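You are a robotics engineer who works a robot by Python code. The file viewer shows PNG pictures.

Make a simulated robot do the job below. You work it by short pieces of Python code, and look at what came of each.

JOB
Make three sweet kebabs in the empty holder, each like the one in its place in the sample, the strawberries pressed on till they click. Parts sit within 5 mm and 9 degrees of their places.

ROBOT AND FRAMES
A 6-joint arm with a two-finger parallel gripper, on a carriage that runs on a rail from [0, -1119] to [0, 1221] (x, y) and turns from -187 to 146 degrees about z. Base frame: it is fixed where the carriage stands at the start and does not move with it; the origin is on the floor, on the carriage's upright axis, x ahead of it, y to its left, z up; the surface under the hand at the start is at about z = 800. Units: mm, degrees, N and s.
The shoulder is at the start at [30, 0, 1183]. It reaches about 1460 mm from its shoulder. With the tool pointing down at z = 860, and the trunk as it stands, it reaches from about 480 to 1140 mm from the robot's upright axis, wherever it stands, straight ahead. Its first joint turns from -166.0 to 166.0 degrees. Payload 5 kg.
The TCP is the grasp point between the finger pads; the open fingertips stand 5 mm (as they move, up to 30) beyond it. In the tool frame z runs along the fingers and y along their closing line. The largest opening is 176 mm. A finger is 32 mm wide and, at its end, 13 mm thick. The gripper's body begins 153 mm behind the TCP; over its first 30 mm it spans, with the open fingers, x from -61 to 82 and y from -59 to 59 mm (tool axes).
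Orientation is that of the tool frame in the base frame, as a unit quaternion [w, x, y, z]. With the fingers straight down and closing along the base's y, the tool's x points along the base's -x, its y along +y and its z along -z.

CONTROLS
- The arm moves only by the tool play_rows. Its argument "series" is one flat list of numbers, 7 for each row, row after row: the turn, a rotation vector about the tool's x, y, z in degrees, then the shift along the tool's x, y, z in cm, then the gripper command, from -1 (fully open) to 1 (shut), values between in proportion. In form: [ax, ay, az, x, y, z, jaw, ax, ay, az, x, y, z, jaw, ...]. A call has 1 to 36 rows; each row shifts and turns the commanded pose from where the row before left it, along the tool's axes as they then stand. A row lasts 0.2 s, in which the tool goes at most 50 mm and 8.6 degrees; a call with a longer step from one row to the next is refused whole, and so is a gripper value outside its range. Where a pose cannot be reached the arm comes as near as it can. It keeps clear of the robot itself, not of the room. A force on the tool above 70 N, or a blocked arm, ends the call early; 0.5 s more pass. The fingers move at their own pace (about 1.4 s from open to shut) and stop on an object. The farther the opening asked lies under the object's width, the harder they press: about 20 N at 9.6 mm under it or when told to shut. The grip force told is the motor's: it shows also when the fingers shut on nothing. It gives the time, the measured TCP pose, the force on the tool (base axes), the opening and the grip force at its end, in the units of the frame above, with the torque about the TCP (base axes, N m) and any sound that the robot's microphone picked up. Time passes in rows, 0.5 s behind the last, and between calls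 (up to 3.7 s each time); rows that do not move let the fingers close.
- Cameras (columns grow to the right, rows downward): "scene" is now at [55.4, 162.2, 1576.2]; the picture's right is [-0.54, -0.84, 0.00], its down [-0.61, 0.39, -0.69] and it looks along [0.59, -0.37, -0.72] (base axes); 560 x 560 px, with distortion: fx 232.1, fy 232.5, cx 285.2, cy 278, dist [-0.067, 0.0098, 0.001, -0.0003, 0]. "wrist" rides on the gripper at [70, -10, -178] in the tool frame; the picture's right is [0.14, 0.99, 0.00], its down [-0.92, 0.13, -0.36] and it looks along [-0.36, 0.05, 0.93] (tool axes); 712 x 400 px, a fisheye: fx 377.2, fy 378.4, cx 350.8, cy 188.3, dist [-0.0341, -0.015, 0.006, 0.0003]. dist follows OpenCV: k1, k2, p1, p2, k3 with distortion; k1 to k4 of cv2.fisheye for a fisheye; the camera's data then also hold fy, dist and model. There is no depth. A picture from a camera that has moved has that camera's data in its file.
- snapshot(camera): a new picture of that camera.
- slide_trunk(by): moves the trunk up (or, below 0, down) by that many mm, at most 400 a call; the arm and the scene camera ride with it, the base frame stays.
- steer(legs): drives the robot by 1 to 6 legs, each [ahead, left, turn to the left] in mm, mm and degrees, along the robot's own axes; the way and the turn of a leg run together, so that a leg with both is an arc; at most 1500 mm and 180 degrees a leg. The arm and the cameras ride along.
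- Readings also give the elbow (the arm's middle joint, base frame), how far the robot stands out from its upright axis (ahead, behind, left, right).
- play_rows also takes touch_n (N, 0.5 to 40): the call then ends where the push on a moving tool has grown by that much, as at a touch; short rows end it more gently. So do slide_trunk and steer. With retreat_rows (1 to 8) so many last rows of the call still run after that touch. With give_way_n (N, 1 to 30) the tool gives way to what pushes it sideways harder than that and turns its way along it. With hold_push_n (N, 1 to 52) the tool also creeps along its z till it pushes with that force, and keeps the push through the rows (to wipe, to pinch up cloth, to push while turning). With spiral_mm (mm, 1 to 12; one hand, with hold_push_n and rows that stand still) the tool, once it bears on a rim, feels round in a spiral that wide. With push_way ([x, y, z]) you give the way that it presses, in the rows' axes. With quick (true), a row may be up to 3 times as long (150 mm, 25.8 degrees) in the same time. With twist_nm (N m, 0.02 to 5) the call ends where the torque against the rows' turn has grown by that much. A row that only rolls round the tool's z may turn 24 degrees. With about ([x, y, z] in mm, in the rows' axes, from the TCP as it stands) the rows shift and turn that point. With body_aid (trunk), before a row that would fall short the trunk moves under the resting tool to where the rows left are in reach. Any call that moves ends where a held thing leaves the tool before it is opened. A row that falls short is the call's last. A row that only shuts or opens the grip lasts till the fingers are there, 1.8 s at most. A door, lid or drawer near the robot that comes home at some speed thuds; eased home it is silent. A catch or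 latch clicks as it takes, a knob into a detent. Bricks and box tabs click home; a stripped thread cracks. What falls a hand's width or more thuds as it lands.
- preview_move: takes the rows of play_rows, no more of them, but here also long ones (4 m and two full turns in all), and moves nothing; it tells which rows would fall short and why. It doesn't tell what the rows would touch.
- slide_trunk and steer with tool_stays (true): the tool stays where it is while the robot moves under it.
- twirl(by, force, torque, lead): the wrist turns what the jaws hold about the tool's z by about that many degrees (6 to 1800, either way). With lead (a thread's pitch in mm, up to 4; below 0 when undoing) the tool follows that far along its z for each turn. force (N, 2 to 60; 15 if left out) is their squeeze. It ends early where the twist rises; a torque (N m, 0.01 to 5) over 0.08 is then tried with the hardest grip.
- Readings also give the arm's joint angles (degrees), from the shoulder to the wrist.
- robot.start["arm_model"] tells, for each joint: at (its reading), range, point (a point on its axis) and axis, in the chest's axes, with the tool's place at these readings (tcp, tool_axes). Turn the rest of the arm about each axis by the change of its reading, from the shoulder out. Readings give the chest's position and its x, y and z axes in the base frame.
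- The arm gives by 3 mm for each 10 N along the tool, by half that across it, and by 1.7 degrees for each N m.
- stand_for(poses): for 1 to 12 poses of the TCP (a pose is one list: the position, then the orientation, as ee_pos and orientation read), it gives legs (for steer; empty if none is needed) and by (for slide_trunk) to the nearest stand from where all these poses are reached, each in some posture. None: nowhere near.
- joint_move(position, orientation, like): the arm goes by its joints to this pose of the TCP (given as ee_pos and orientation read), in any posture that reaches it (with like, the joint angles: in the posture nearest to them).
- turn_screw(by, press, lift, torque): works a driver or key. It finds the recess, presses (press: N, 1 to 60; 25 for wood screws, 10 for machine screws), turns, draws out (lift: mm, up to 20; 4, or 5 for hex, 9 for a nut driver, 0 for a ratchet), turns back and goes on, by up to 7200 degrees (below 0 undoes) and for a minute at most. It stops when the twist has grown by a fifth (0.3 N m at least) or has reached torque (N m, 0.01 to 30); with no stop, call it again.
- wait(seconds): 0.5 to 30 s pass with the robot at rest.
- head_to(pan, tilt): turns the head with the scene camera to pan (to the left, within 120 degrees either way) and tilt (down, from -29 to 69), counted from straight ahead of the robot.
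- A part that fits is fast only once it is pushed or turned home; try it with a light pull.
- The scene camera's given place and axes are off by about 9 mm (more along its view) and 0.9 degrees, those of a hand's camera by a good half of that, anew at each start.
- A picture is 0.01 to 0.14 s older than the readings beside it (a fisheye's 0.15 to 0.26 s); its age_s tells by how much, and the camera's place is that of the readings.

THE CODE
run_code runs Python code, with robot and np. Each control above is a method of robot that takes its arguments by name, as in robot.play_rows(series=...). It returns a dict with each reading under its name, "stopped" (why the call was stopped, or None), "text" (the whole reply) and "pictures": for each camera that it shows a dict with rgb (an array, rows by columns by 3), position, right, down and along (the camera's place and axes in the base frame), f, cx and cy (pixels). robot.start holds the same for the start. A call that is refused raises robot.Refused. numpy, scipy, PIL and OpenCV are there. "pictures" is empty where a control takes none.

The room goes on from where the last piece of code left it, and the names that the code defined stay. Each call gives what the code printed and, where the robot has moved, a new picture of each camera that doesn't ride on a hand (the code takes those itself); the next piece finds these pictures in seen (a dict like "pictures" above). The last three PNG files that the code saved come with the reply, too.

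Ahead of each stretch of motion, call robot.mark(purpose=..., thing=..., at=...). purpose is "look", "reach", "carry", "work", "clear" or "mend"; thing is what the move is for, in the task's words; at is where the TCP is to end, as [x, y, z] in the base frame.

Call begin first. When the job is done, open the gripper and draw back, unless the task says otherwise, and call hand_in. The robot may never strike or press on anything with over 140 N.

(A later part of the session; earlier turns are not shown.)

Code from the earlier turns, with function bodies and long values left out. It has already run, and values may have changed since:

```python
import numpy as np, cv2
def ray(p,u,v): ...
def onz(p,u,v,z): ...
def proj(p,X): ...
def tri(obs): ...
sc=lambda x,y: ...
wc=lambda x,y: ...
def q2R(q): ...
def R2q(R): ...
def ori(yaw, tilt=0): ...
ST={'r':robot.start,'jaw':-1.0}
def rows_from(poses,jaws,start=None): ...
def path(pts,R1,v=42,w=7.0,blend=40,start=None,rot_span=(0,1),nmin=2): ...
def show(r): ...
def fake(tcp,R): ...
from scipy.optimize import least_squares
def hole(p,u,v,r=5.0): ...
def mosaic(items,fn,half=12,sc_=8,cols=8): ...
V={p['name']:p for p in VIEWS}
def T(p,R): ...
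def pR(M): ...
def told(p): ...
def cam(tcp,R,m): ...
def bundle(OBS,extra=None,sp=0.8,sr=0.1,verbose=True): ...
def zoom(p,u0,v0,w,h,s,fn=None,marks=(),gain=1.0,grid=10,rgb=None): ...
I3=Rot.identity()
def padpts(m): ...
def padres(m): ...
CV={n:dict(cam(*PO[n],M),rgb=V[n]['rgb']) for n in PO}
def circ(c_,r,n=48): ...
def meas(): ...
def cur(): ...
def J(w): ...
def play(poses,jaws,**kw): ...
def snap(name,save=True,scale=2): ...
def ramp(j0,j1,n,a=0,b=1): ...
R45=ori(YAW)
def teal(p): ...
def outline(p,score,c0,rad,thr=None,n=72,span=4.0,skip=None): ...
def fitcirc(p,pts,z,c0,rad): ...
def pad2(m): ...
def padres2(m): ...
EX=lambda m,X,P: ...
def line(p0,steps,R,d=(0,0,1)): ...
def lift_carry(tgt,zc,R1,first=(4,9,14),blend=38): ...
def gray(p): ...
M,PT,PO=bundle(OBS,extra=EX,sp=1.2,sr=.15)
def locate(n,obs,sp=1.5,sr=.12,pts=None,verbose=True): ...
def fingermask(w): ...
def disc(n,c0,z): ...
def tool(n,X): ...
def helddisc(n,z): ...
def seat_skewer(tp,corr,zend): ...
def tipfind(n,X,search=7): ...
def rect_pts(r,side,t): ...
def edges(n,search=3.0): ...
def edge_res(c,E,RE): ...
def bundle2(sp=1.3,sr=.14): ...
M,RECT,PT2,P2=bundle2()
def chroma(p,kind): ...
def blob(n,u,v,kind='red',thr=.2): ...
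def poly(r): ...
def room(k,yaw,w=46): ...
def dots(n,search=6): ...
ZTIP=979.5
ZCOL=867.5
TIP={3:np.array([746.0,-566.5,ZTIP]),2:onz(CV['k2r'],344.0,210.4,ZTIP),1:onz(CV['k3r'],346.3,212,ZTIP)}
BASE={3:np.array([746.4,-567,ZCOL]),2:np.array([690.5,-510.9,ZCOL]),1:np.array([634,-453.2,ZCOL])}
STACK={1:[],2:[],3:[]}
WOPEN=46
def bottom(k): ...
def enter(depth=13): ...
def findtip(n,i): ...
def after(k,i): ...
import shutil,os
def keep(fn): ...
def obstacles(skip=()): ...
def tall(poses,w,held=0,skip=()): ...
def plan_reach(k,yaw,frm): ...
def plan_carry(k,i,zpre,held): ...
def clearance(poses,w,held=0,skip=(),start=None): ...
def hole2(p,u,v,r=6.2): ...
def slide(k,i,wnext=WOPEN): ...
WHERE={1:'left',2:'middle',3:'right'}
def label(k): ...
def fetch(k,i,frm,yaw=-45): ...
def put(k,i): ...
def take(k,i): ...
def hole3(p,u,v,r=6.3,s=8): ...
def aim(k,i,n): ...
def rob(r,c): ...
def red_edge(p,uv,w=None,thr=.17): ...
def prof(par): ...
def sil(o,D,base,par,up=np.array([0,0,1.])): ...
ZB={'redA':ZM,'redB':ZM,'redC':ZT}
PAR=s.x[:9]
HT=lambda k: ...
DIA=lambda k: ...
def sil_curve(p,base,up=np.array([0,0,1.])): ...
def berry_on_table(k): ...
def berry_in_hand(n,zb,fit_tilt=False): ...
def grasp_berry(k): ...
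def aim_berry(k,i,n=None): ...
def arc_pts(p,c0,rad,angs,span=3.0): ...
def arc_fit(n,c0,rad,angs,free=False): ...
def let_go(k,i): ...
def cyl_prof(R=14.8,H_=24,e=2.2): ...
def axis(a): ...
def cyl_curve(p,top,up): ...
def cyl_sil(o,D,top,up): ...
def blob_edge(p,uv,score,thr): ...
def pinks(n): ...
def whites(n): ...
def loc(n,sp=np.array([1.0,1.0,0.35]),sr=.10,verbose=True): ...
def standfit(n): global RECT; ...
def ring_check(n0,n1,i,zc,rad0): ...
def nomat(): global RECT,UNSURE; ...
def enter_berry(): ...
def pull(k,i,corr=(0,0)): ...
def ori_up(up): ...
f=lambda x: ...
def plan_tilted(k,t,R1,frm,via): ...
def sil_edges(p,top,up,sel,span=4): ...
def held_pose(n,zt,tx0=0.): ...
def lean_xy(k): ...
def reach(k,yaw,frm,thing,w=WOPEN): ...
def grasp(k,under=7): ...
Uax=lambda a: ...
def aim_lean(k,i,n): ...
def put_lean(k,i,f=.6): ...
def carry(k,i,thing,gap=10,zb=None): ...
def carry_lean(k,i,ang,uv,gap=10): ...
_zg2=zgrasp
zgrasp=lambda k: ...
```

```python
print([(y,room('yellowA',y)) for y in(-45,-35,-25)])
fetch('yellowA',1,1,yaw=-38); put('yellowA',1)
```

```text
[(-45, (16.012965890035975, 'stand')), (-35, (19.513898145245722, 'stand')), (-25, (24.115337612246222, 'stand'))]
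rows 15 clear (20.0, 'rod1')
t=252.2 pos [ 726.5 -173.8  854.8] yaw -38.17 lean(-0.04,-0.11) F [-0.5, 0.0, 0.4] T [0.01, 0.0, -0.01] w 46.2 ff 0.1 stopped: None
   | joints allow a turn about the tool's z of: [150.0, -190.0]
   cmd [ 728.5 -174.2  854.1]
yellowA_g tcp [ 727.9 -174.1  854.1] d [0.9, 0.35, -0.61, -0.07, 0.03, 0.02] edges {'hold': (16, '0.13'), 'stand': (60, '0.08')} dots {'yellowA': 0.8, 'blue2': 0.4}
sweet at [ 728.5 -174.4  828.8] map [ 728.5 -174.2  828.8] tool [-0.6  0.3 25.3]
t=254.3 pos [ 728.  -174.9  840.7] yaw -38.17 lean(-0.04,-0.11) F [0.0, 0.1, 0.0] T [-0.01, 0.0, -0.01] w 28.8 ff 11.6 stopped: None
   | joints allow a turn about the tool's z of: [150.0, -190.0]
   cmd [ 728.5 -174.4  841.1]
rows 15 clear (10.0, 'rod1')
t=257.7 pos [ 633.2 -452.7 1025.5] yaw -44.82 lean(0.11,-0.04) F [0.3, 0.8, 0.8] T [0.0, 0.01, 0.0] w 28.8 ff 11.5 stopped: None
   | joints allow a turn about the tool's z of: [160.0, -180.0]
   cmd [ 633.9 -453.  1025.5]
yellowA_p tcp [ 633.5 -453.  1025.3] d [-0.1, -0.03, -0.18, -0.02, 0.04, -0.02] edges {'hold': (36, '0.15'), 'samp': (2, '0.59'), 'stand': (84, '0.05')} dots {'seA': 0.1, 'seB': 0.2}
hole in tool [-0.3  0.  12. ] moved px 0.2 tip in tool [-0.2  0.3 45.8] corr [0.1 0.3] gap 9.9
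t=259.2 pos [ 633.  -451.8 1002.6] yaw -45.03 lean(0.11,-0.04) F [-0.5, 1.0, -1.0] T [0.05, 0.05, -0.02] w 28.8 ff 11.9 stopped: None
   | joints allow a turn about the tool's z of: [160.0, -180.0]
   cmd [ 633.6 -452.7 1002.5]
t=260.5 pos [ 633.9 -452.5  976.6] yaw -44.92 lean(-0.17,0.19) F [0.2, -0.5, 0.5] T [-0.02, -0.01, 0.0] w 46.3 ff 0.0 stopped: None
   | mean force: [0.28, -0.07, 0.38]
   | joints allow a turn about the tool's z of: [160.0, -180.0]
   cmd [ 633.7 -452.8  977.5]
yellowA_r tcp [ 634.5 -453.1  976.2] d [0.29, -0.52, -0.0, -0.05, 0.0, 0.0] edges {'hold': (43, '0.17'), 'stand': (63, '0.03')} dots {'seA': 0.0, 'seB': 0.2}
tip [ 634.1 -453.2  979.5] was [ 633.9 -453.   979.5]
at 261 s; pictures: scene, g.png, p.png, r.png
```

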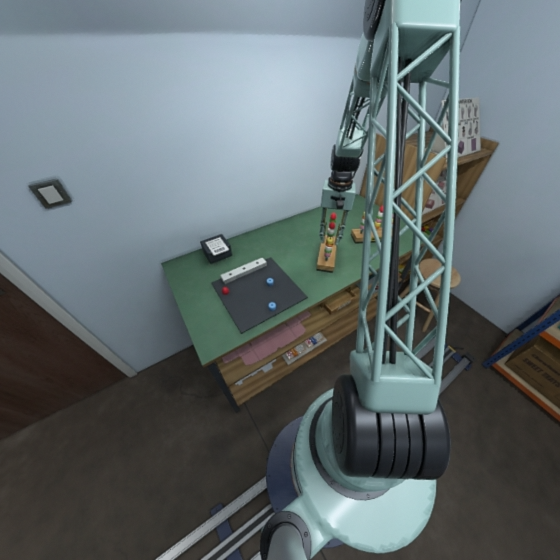

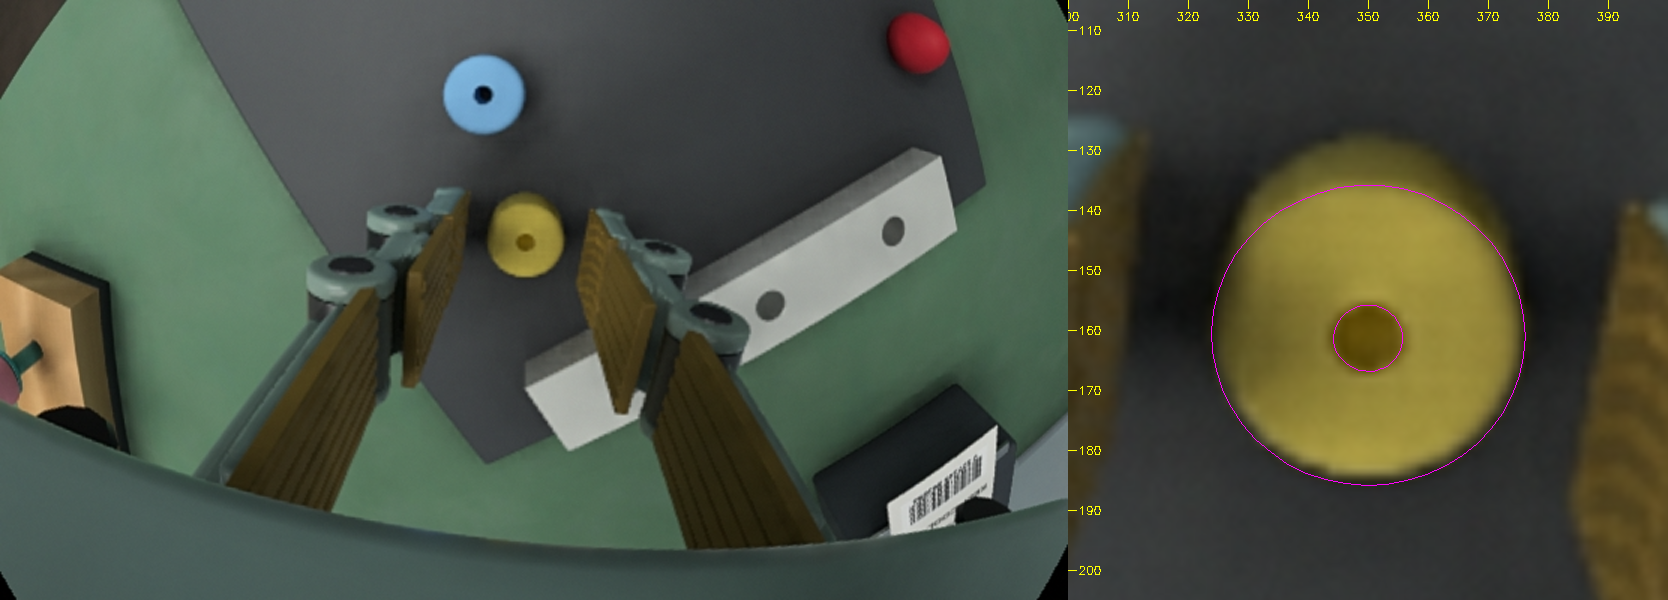

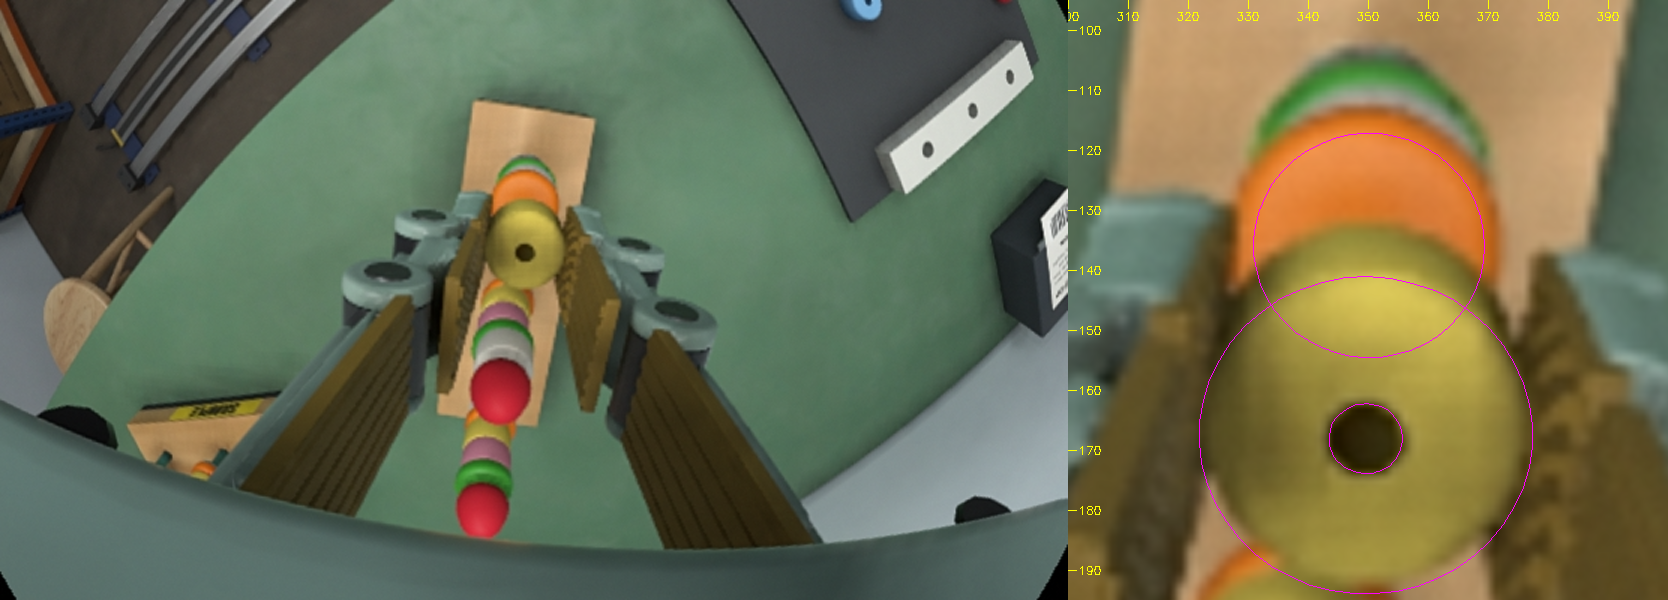

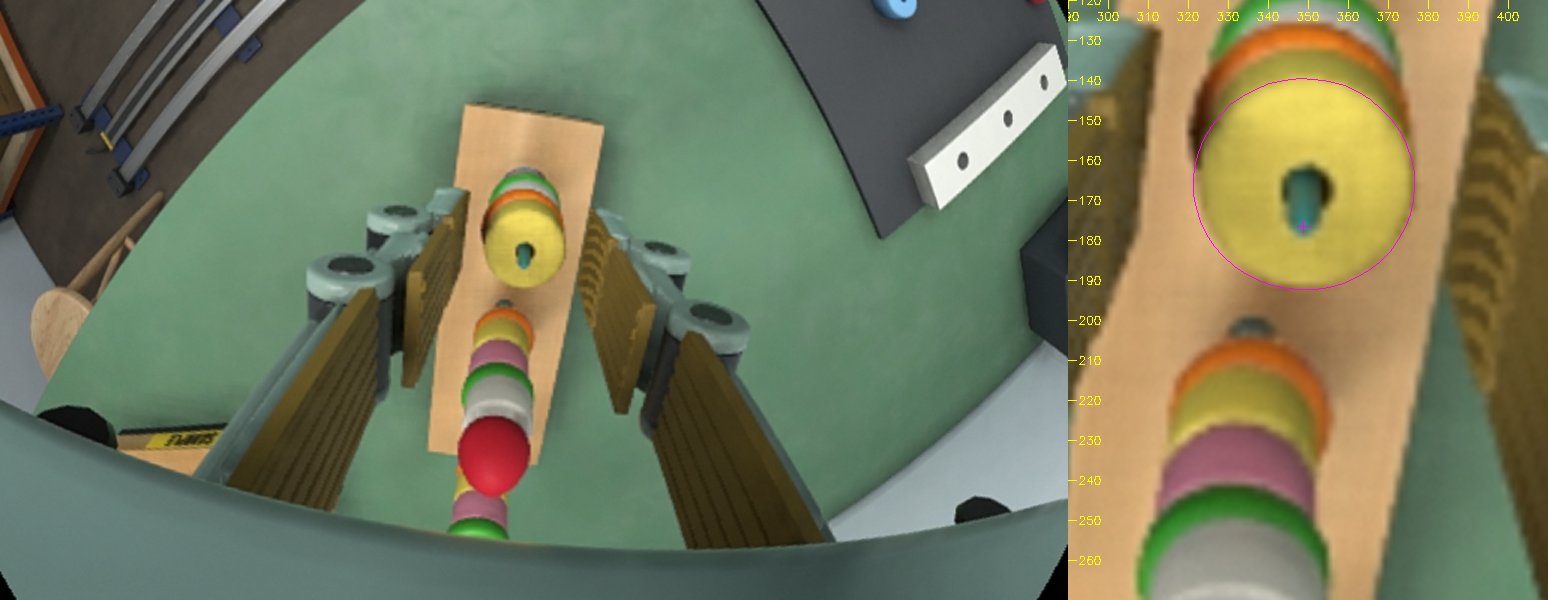

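```python
def grasp_berry(k):
    r=grasp(k,under=13); ST['zb']=.5*(zgrasp(k)+told(V[k+'_c'])[0][2])-ZB[k]
    h,pts,ct,e=berry_in_hand(k+'_c',ST['zb']); print('base in tool',h,e); ST['hc']=h
    zoom(V[k+'_c'],300,105,100,100,6,'c.png',marks=[sil_curve(ct,h,np.array([0,0,-1.]))],gain=1.3); return r
reach('redA',-45,1,'strawberry for the left kebab'); os.remove('v.png'); berry_on_table('redA')
assert np.linalg.norm(tool('redA_g',ST['obj'])[:2])<6 and abs(cur()[0][2]-zgrasp('redA')-13)<3
r=grasp_berry('redA'); assert 24<r['width']<31 and r['finger_force']>12
carry('redA',1,'strawberry onto the left skewer',gap=8,zb=ST['zb']); aim_berry('redA',1)
```

```text
rows 19 clear (19.4, 'rod1')
t=264.6 pos [731.7  31.3 852.9] yaw -44.92 lean(0.00,0.00) F [0.1, -0.1, -0.8] T [0.0, 0.0, 0.0] w 46.3 ff 0.0 stopped: None
   | joints allow a turn about the tool's z of: [120.0, -220.0]
   cmd [733.9  30.  851.9]
redA_g tcp [732.3  31.8 852.4] d [-0.77, 1.24, -0.11, -0.02, 0.02, 0.05] edges {'stand': (32, '0.12')} dots {'blue2': 0.3, 'seB': 0.8}
berry [733.5  29.9 804.8] map [733.9  30. ] tool [-2.1 -0.5 47.6] 72 0.1845149235203069
t=266.1 pos [733.4  28.7 837.9] yaw -44.92 lean(0.00,0.00) F [0.2, 0.4, 0.1] T [0.0, 0.01, 0.0] w 27.6 ff 19.7 stopped: None
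   | joints allow a turn about the tool's z of: [120.0, -220.0]
   cmd [733.5  29.9 838.9]
base in tool [ 1.  -0.2 33.7] 0.0684556123690922
rows 19 clear (8.0, 'rod1')
t=270.3 pos [ 634.6 -453.1 1019.9] yaw -44.92 lean(0.00,0.00) F [-0.2, -0.8, -0.7] T [-0.03, 0.01, -0.03] w 27.6 ff 19.3 stopped: None
   | joints allow a turn about the tool's z of: [160.0, -180.0]
   cmd [ 634.1 -453.2 1021.2]
redA_p tcp [ 635.4 -453.9 1019. ] d [0.46, -0.44, -0.25, -0.06, 0.04, -0.04] edges {'hold': (36, '0.19'), 'samp': (2, '0.56'), 'stand': (84, '0.04')} dots {'seA': 0.2, 'seB': 0.2}
base in tool [ 0.7 -0.3 33.7] fit 0.50 moved 0.3 tip in tool [ 1.5 -0.5 39.5] corr [ 0.7 -0.2] gap 5.8
at 270 s; pictures: scene, g.png, c.png, p.png
```

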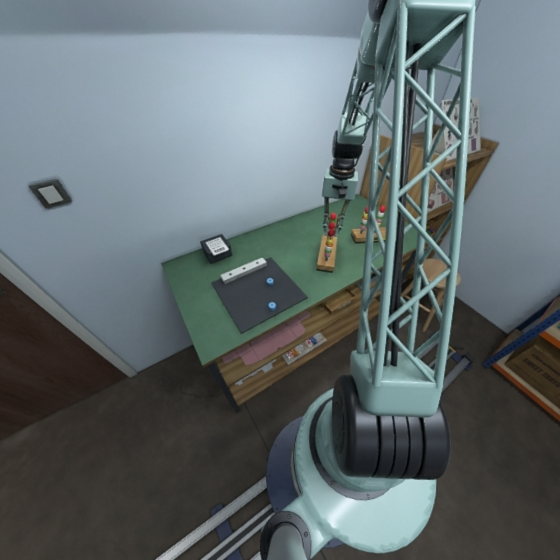

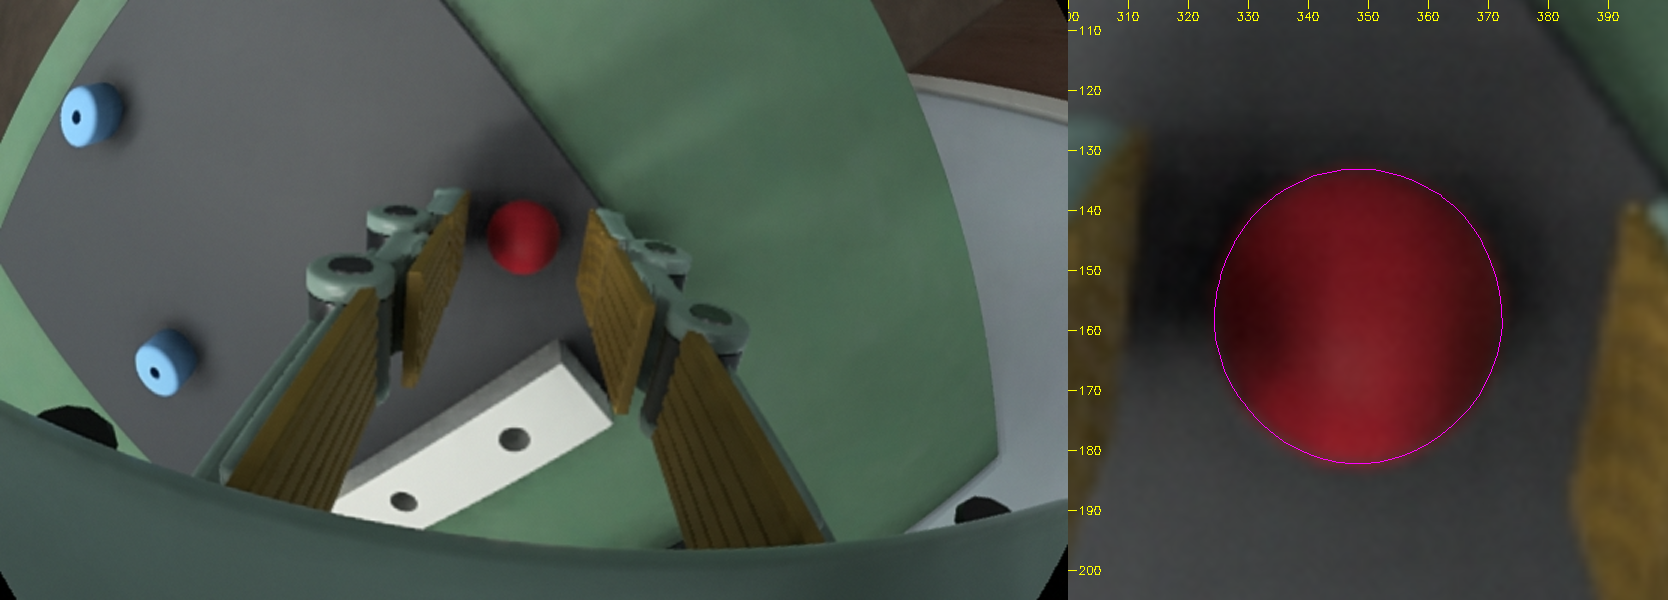

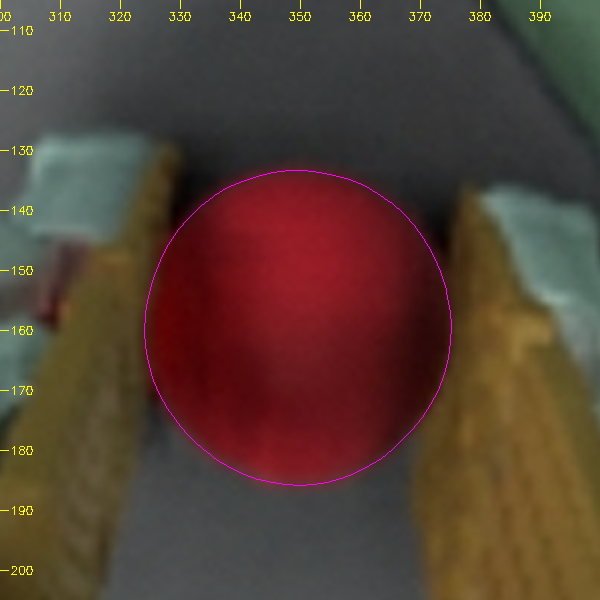

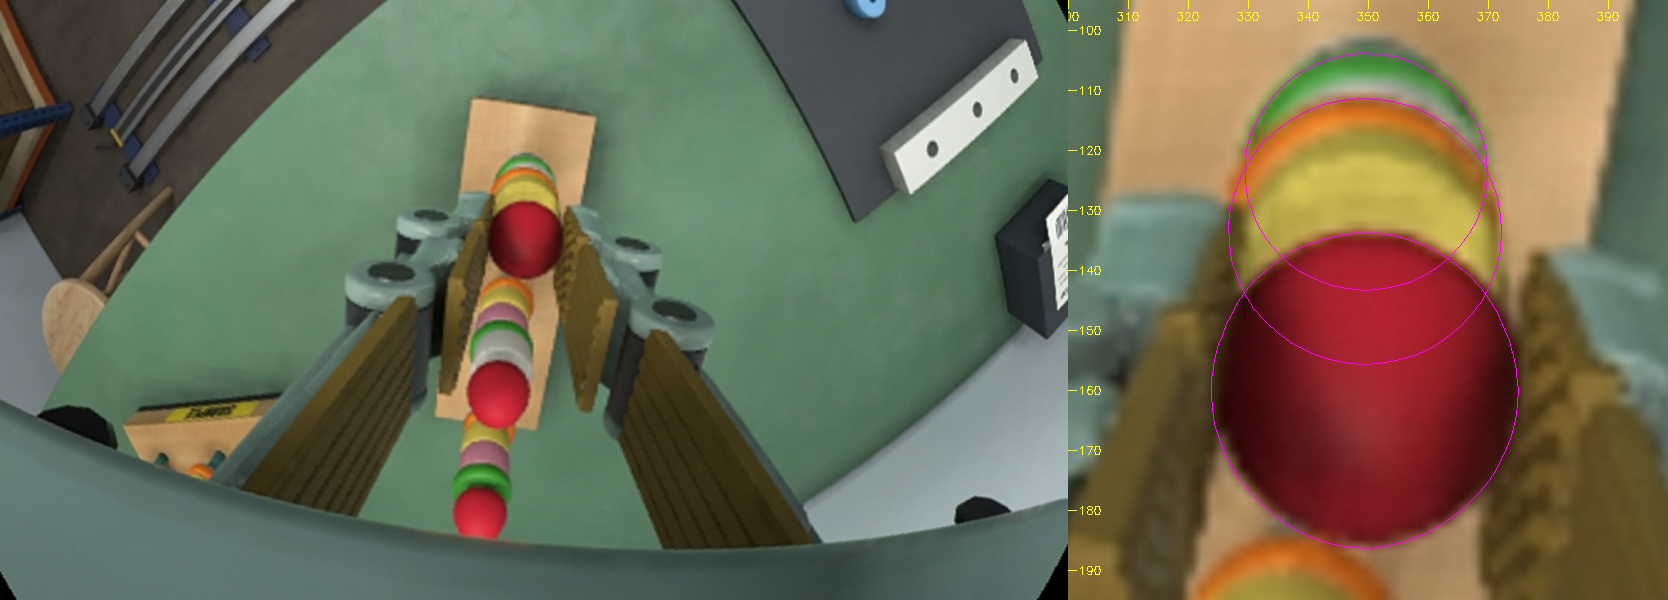

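```python
ST['corr']=np.array([0.5,-0.3]); ST['gap']=6.5
r=enter_berry(); snap('redA_e',save=False); loc('redA_e'); aim_berry('redA',1,'redA_e')
```

```text
t=273.4 pos [ 633.9 -452.9 1002.2] yaw -44.92 lean(0.00,0.00) F [-0.2, -0.3, 0.1] T [0.0, 0.0, 0.01] w 27.6 ff 19.5 stopped: stopped in row 12: the force on the tool changed by as much as was asked; the commanded pose now lies on the row's line, as far along as the tool got
   | joints allow a turn about the tool's z of: [160.0, -180.0]
   | heard: snap
   | stopped in row 12: the force on the tool changed by as much as was asked; the commanded pose now lies on the row's line, as far along as the tool got
   cmd [ 634.9 -453.7  998. ]
base of berry at z 968.5
redA_e tcp [ 635.2 -453.8 1001.7] d [0.95, -0.79, -0.05, -0.07, -0.01, 0.03] edges {'hold': (33, '0.10'), 'stand': (69, '0.03')} dots {'seA': 0.0, 'seB': 0.3}
base in tool [ 0.8 -0.2 33.7] fit 0.34 moved 0.2 tip in tool [ 1.2 -0.4 22.2] corr [ 0.4 -0.1] gap -11.5
at 273 s; pictures: scene, p.png
```

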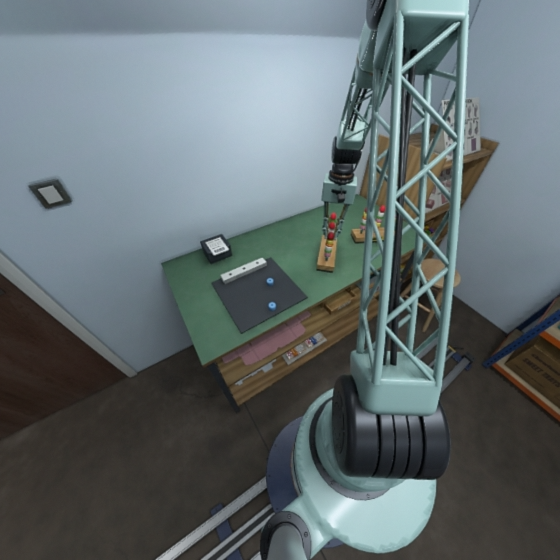

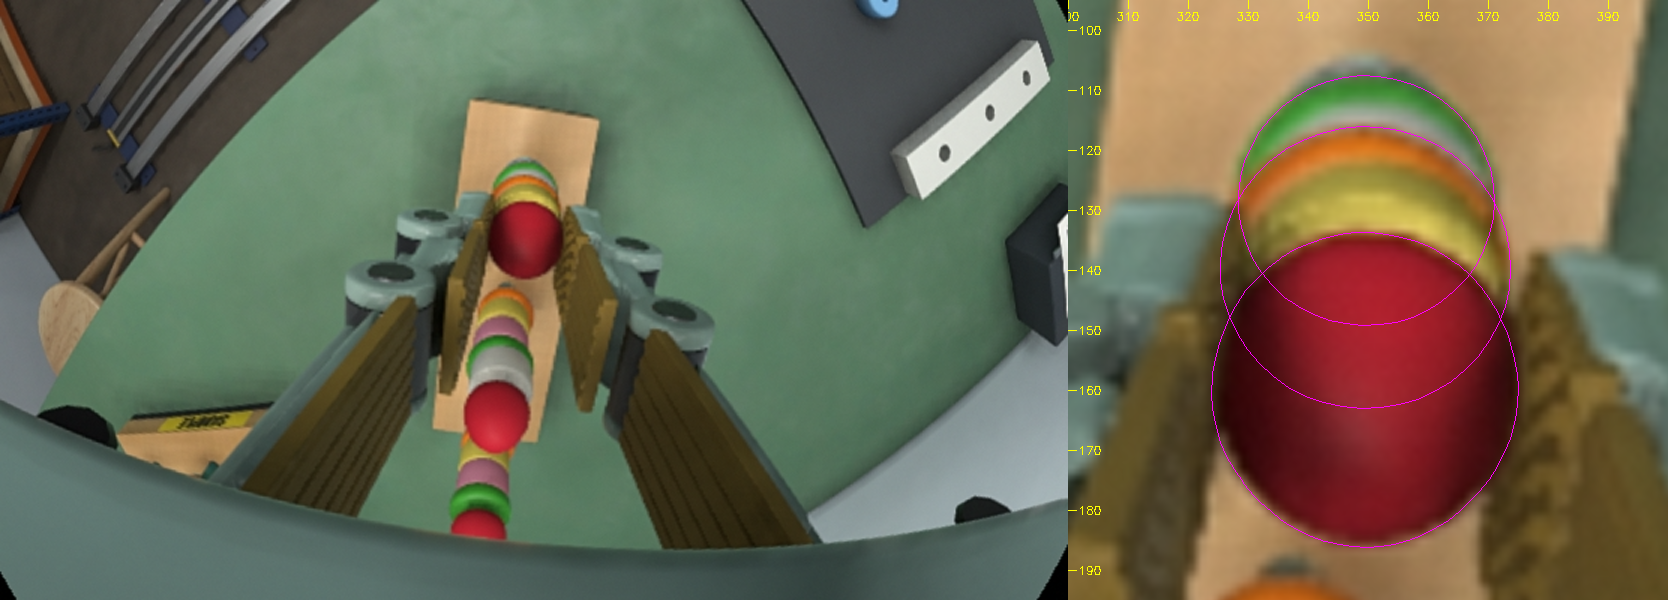

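```python
r=pull('redA',1)
```

```text
t=274.6 pos [ 634.6 -453.5 1006.8] yaw -44.92 lean(-0.06,0.15) F [0.5, 0.6, -0.6] T [0.08, 0.04, 0.0] w 27.6 ff 19.2 stopped: None
   | mean force: [0.1, 0.24, -0.62]
   | joints allow a turn about the tool's z of: [160.0, -180.0]
   cmd [ 635.2 -453.8 1006.2]
redA_u tcp [ 635.6 -454.8 1006.2] d [0.87, -0.82, -0.19, -0.12, 0.01, 0.01] edges {'hold': (33, '0.13'), 'stand': (71, '0.03')} dots {'seA': 0.1, 'seB': 0.4}
at 275 s; pictures: scene, a.png
```

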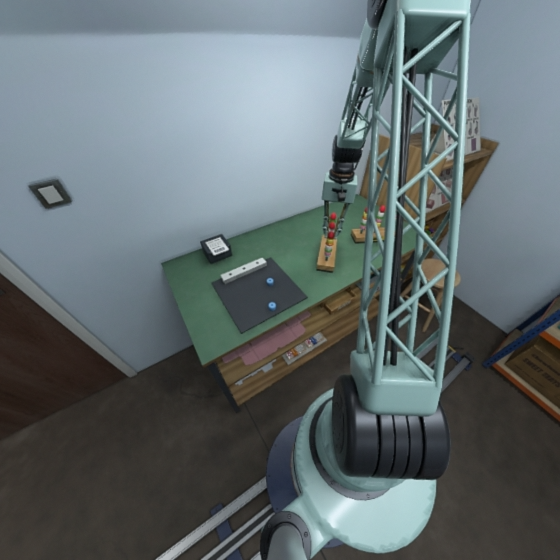

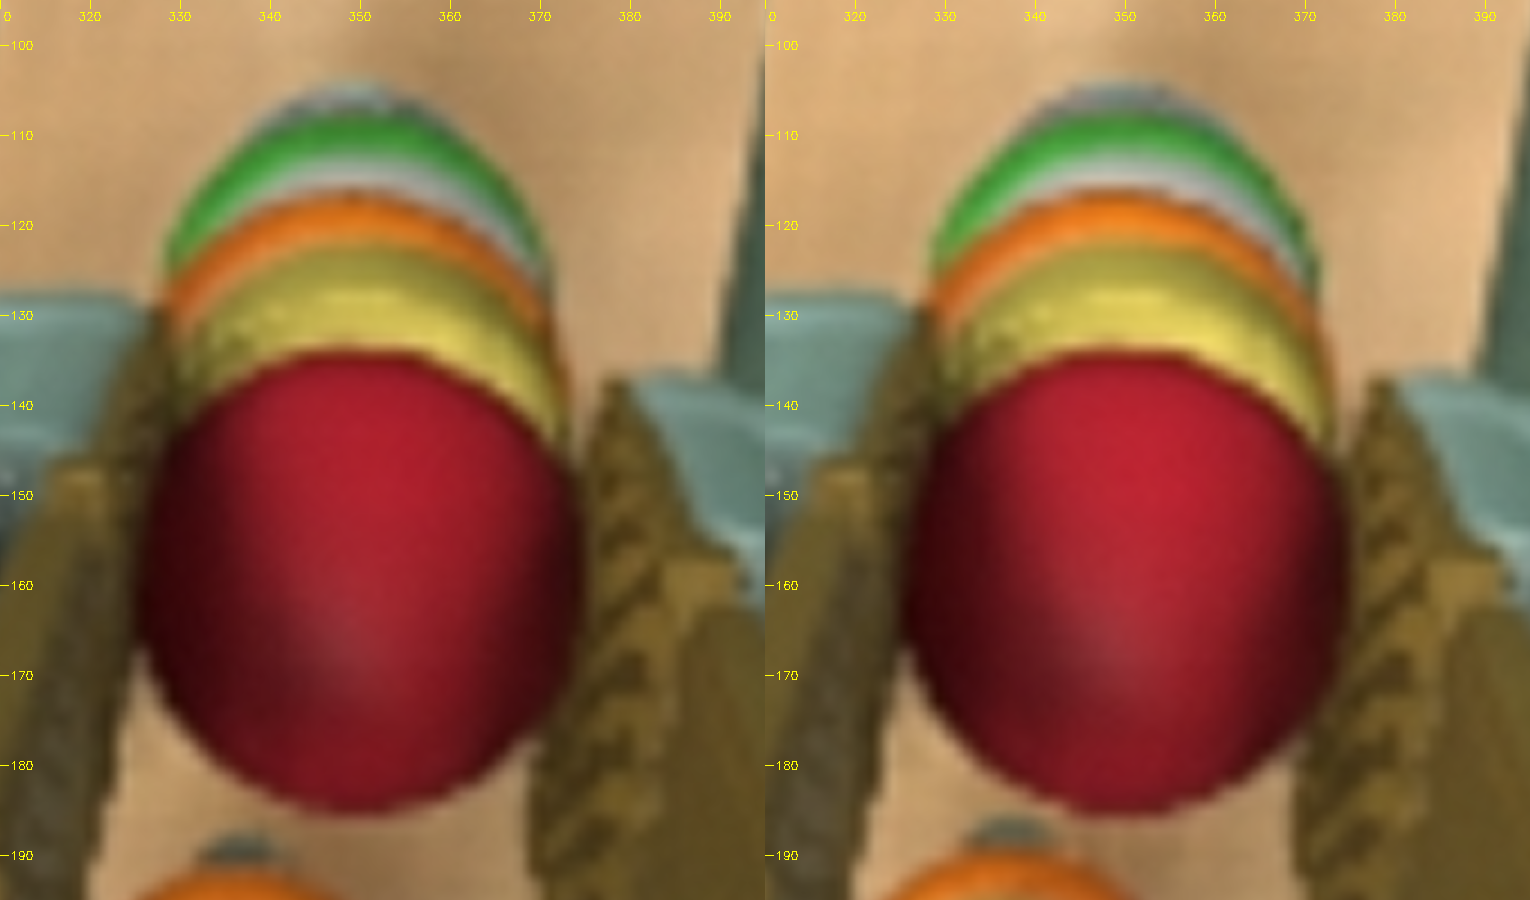

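```python
let_go('redA',1); os.remove('r.png')
tgt=[715,-345,1085]; R1=ori(-95,12); p=cam(tgt,R1,M)
print(proj(p,[[*BASE[i][:2],z] for i in(1,2,3) for z in(836,1000)]).round().tolist())
p0,R0=cur(); a=line(p0,[7],R0); a=a+path([[*p0[:2],1090],tgt],R1,blend=[34],start=a[-1],rot_span=(.35,1)); a=a+[a[-1]]*2
jw=ramp(J(WOPEN),-1,len(a),.2,.75)
print(len(a),clearance(a,WOPEN,skip=(1,)),clearance(a[3:],176,start=a[2]),robot.preview_move(series=rows_from(a,jw))['text'])
```

```text
t=275.9 pos [ 633.4 -454.  1002.4] yaw -44.92 lean(-0.06,0.15) F [0.2, -0.2, 0.1] T [0.02, 0.02, 0.01] w 46.1 ff 0.0 stopped: None
   | mean force: [-0.42, 0.03, 0.17]
   | joints allow a turn about the tool's z of: [160.0, -180.0]
   cmd [ 635.2 -453.8 1001.7]
redA_r tcp [ 635.1 -454.6 1002.1] d [0.69, -0.66, -0.04, -0.05, -0.01, -0.02] edges {'hold': (46, '0.14'), 'stand': (71, '0.03')} dots {'seA': 0.1, 'seB': 0.3}
[[286.0, 141.0], [254.0, 225.0], [330.0, 184.0], [318.0, 276.0], [369.0, 220.0], [370.0, 314.0]]
17 (19.9, 'rod1') (58.3, 'stack1') every row is in reach
at 276 s; pictures: scene
```

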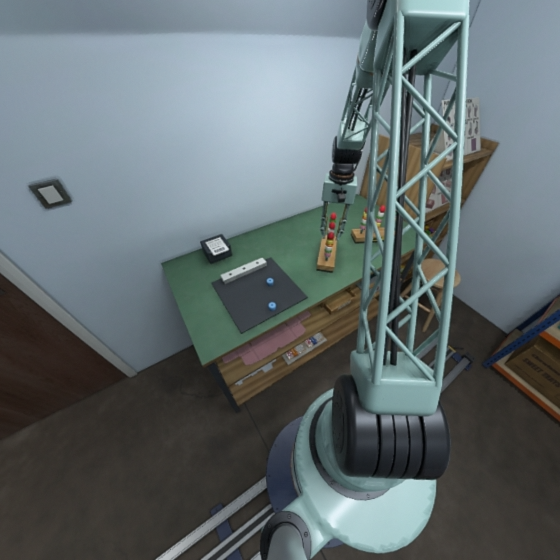

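```python
robot.mark(purpose='clear',thing='the finished kebabs',at=tgt)
play(a,jw); n='final'; snap(n); loc(n)
zoom(V[n],225,115,180,220,5,'z.png',gain=1.15)
for i in(1,2,3):
    dat=[]
    for m in ('final','redA_r','redA_p','yellowA_p','orangeB_p','whiteC_p','redB_r','redB_s','pinkC_p'):
        if (i==1 and m not in('final','redA_r')) or (i==2 and m in('redB_s','pinkC_p')): continue
        u,v=proj(CV[m],[*BASE[i][:2],982])[0]
        if not(10<u<690 and 16<v<335): continue
        pts=red_edge(CV[m],(u,v),w='any')
        if len(pts)==0: continue
        f_=V[m]['rgb'].astype(float); c_=pts.mean(0); ok=[]
        for q in pts:
            o_=q+(q-c_)/np.linalg.norm(q-c_)*3; col=f_[int(round(o_[1])),int(round(o_[0]))]
            if q[1]<350 and col[0]-col[1]<25: ok.append(q)
        if len(ok)>15: dat.append((m,CV[m]['position'],np.array([ray(CV[m],*q)[1] for q in ok])))
    s=least_squares(lambda x:np.concatenate([sil(o,D,x,PAR) for m,o,D in dat]),[*BASE[i][:2],967.7],loss='cauchy',f_scale=.4)
    print(WHERE[i],STACK[i],'berry base',s.x,'off hole',s.x[:2]-PT['h%d'%i][:2],len(dat),'views')
```

```text
t=279.5 pos [ 716.1 -343.8 1084.7] yaw -95.29 lean(-1.03,-11.89) F [0.8, 0.7, -1.0] T [-0.01, 0.07, 0.02] w 175.8 ff 0.1 stopped: None
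   | mean force: [0.3, 0.16, 0.13]
   | joints allow a turn about the tool's z of: [80.0, -250.0]
   cmd [ 715. -345. 1085.]
final tcp [ 717.1 -344.  1084.7] d [0.63, 0.17, 0.2, -0.14, -0.0, 0.26] edges {'hold': (66, '0.11'), 'samp': (43, '0.17')} dots {}
left ['pinkB', 'greenA', 'whiteC', 'orangeB', 'yellowA', 'redA'] berry base [ 634.4 -454.3  967.8] off hole [ 0.6 -0.9] 2 views
middle ['orangeA', 'yellowC', 'pinkC', 'greenC', 'whiteB', 'redB'] berry base [ 690.6 -510.3  968.2] off hole [0.6 0.1] 7 views
right ['whiteA', 'orangeC', 'yellowB', 'pinkA', 'greenB', 'redC'] berry base [ 746.3 -566.5  968.5] off hole [0.1 1. ] 4 views
at 279 s; pictures: scene, final.png, z.png
```

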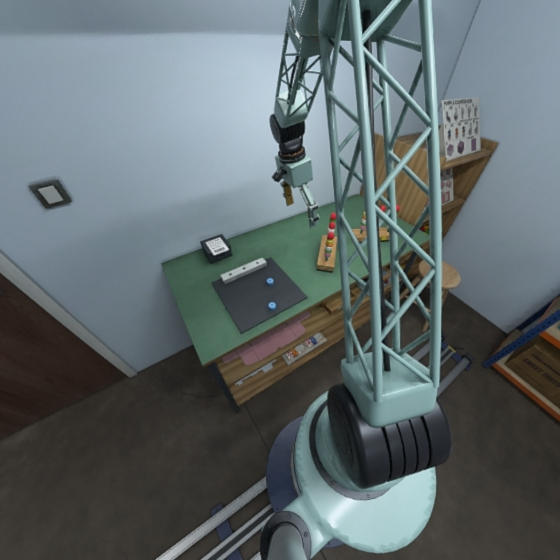

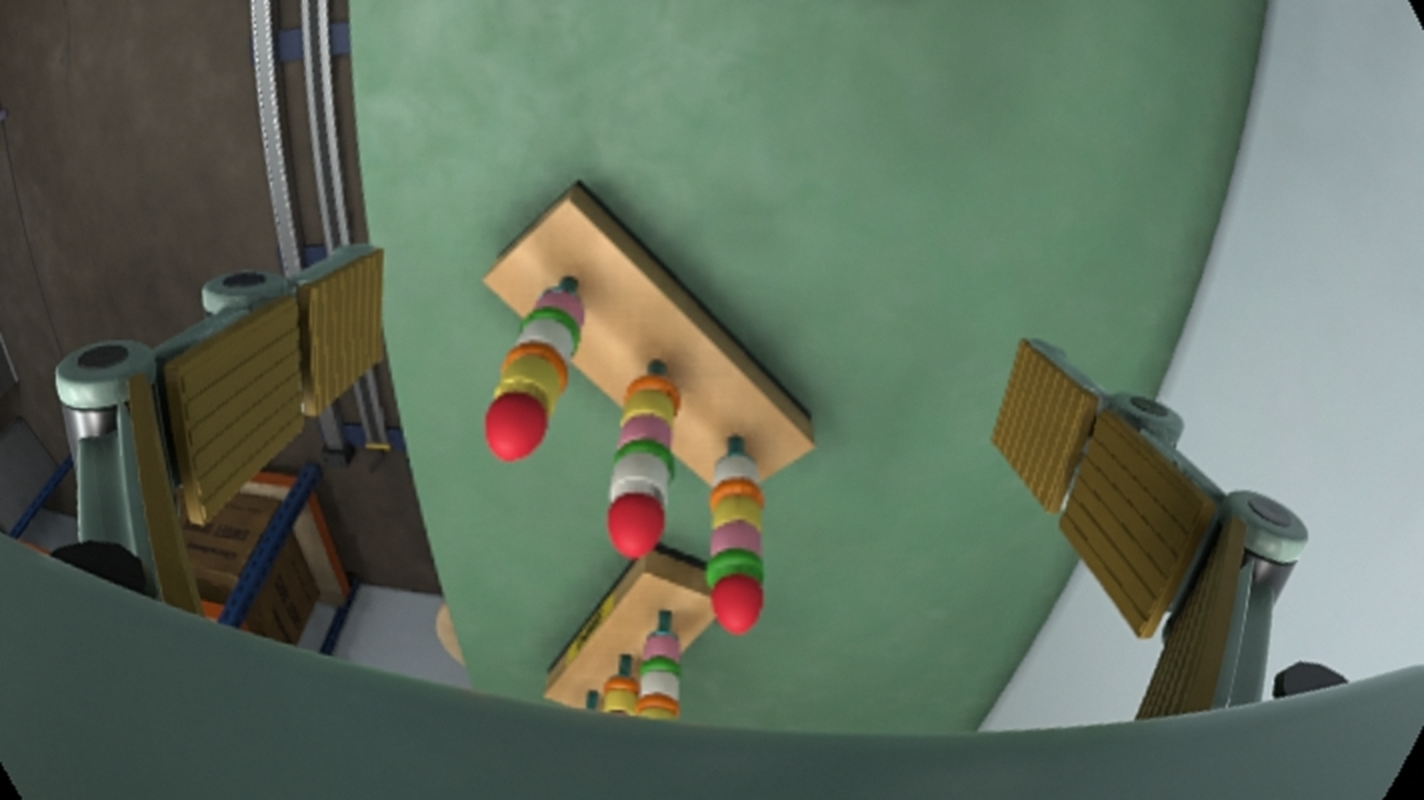

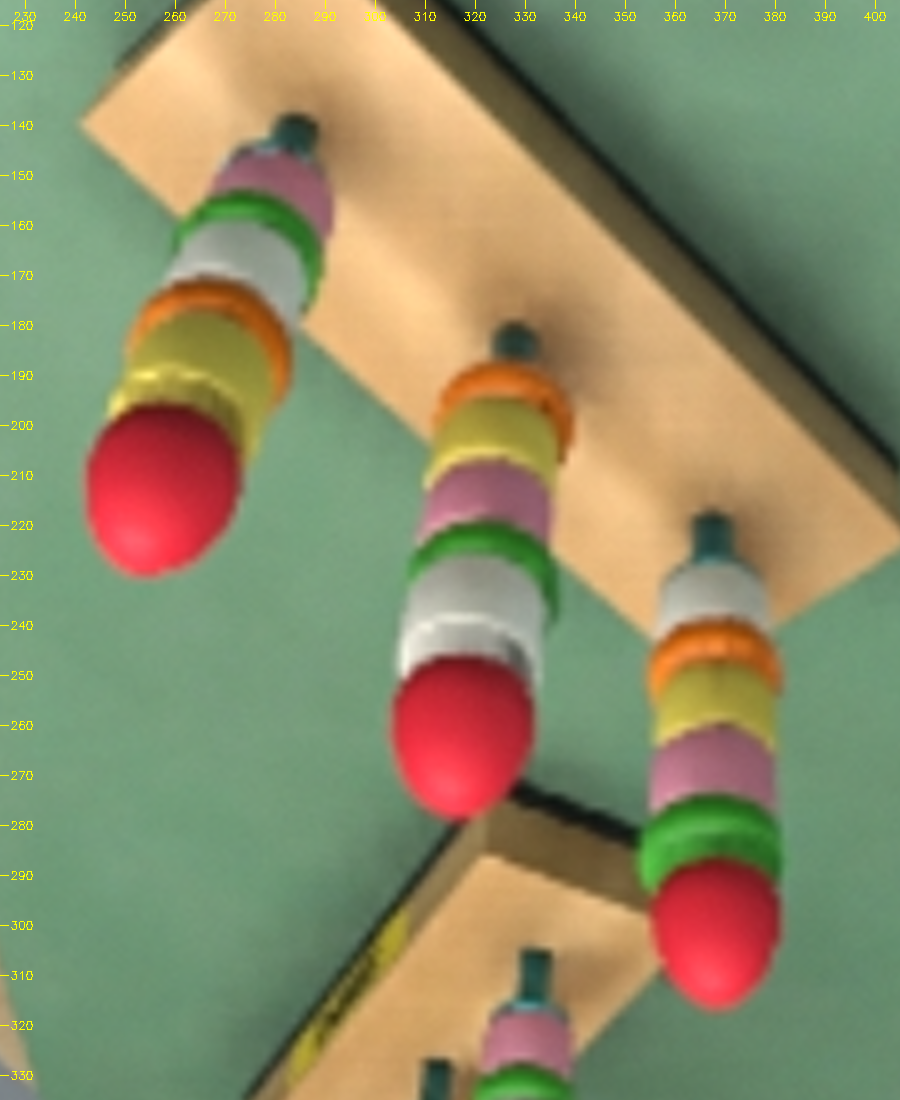

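Request:
hand_in()

```text
Handed in.
```

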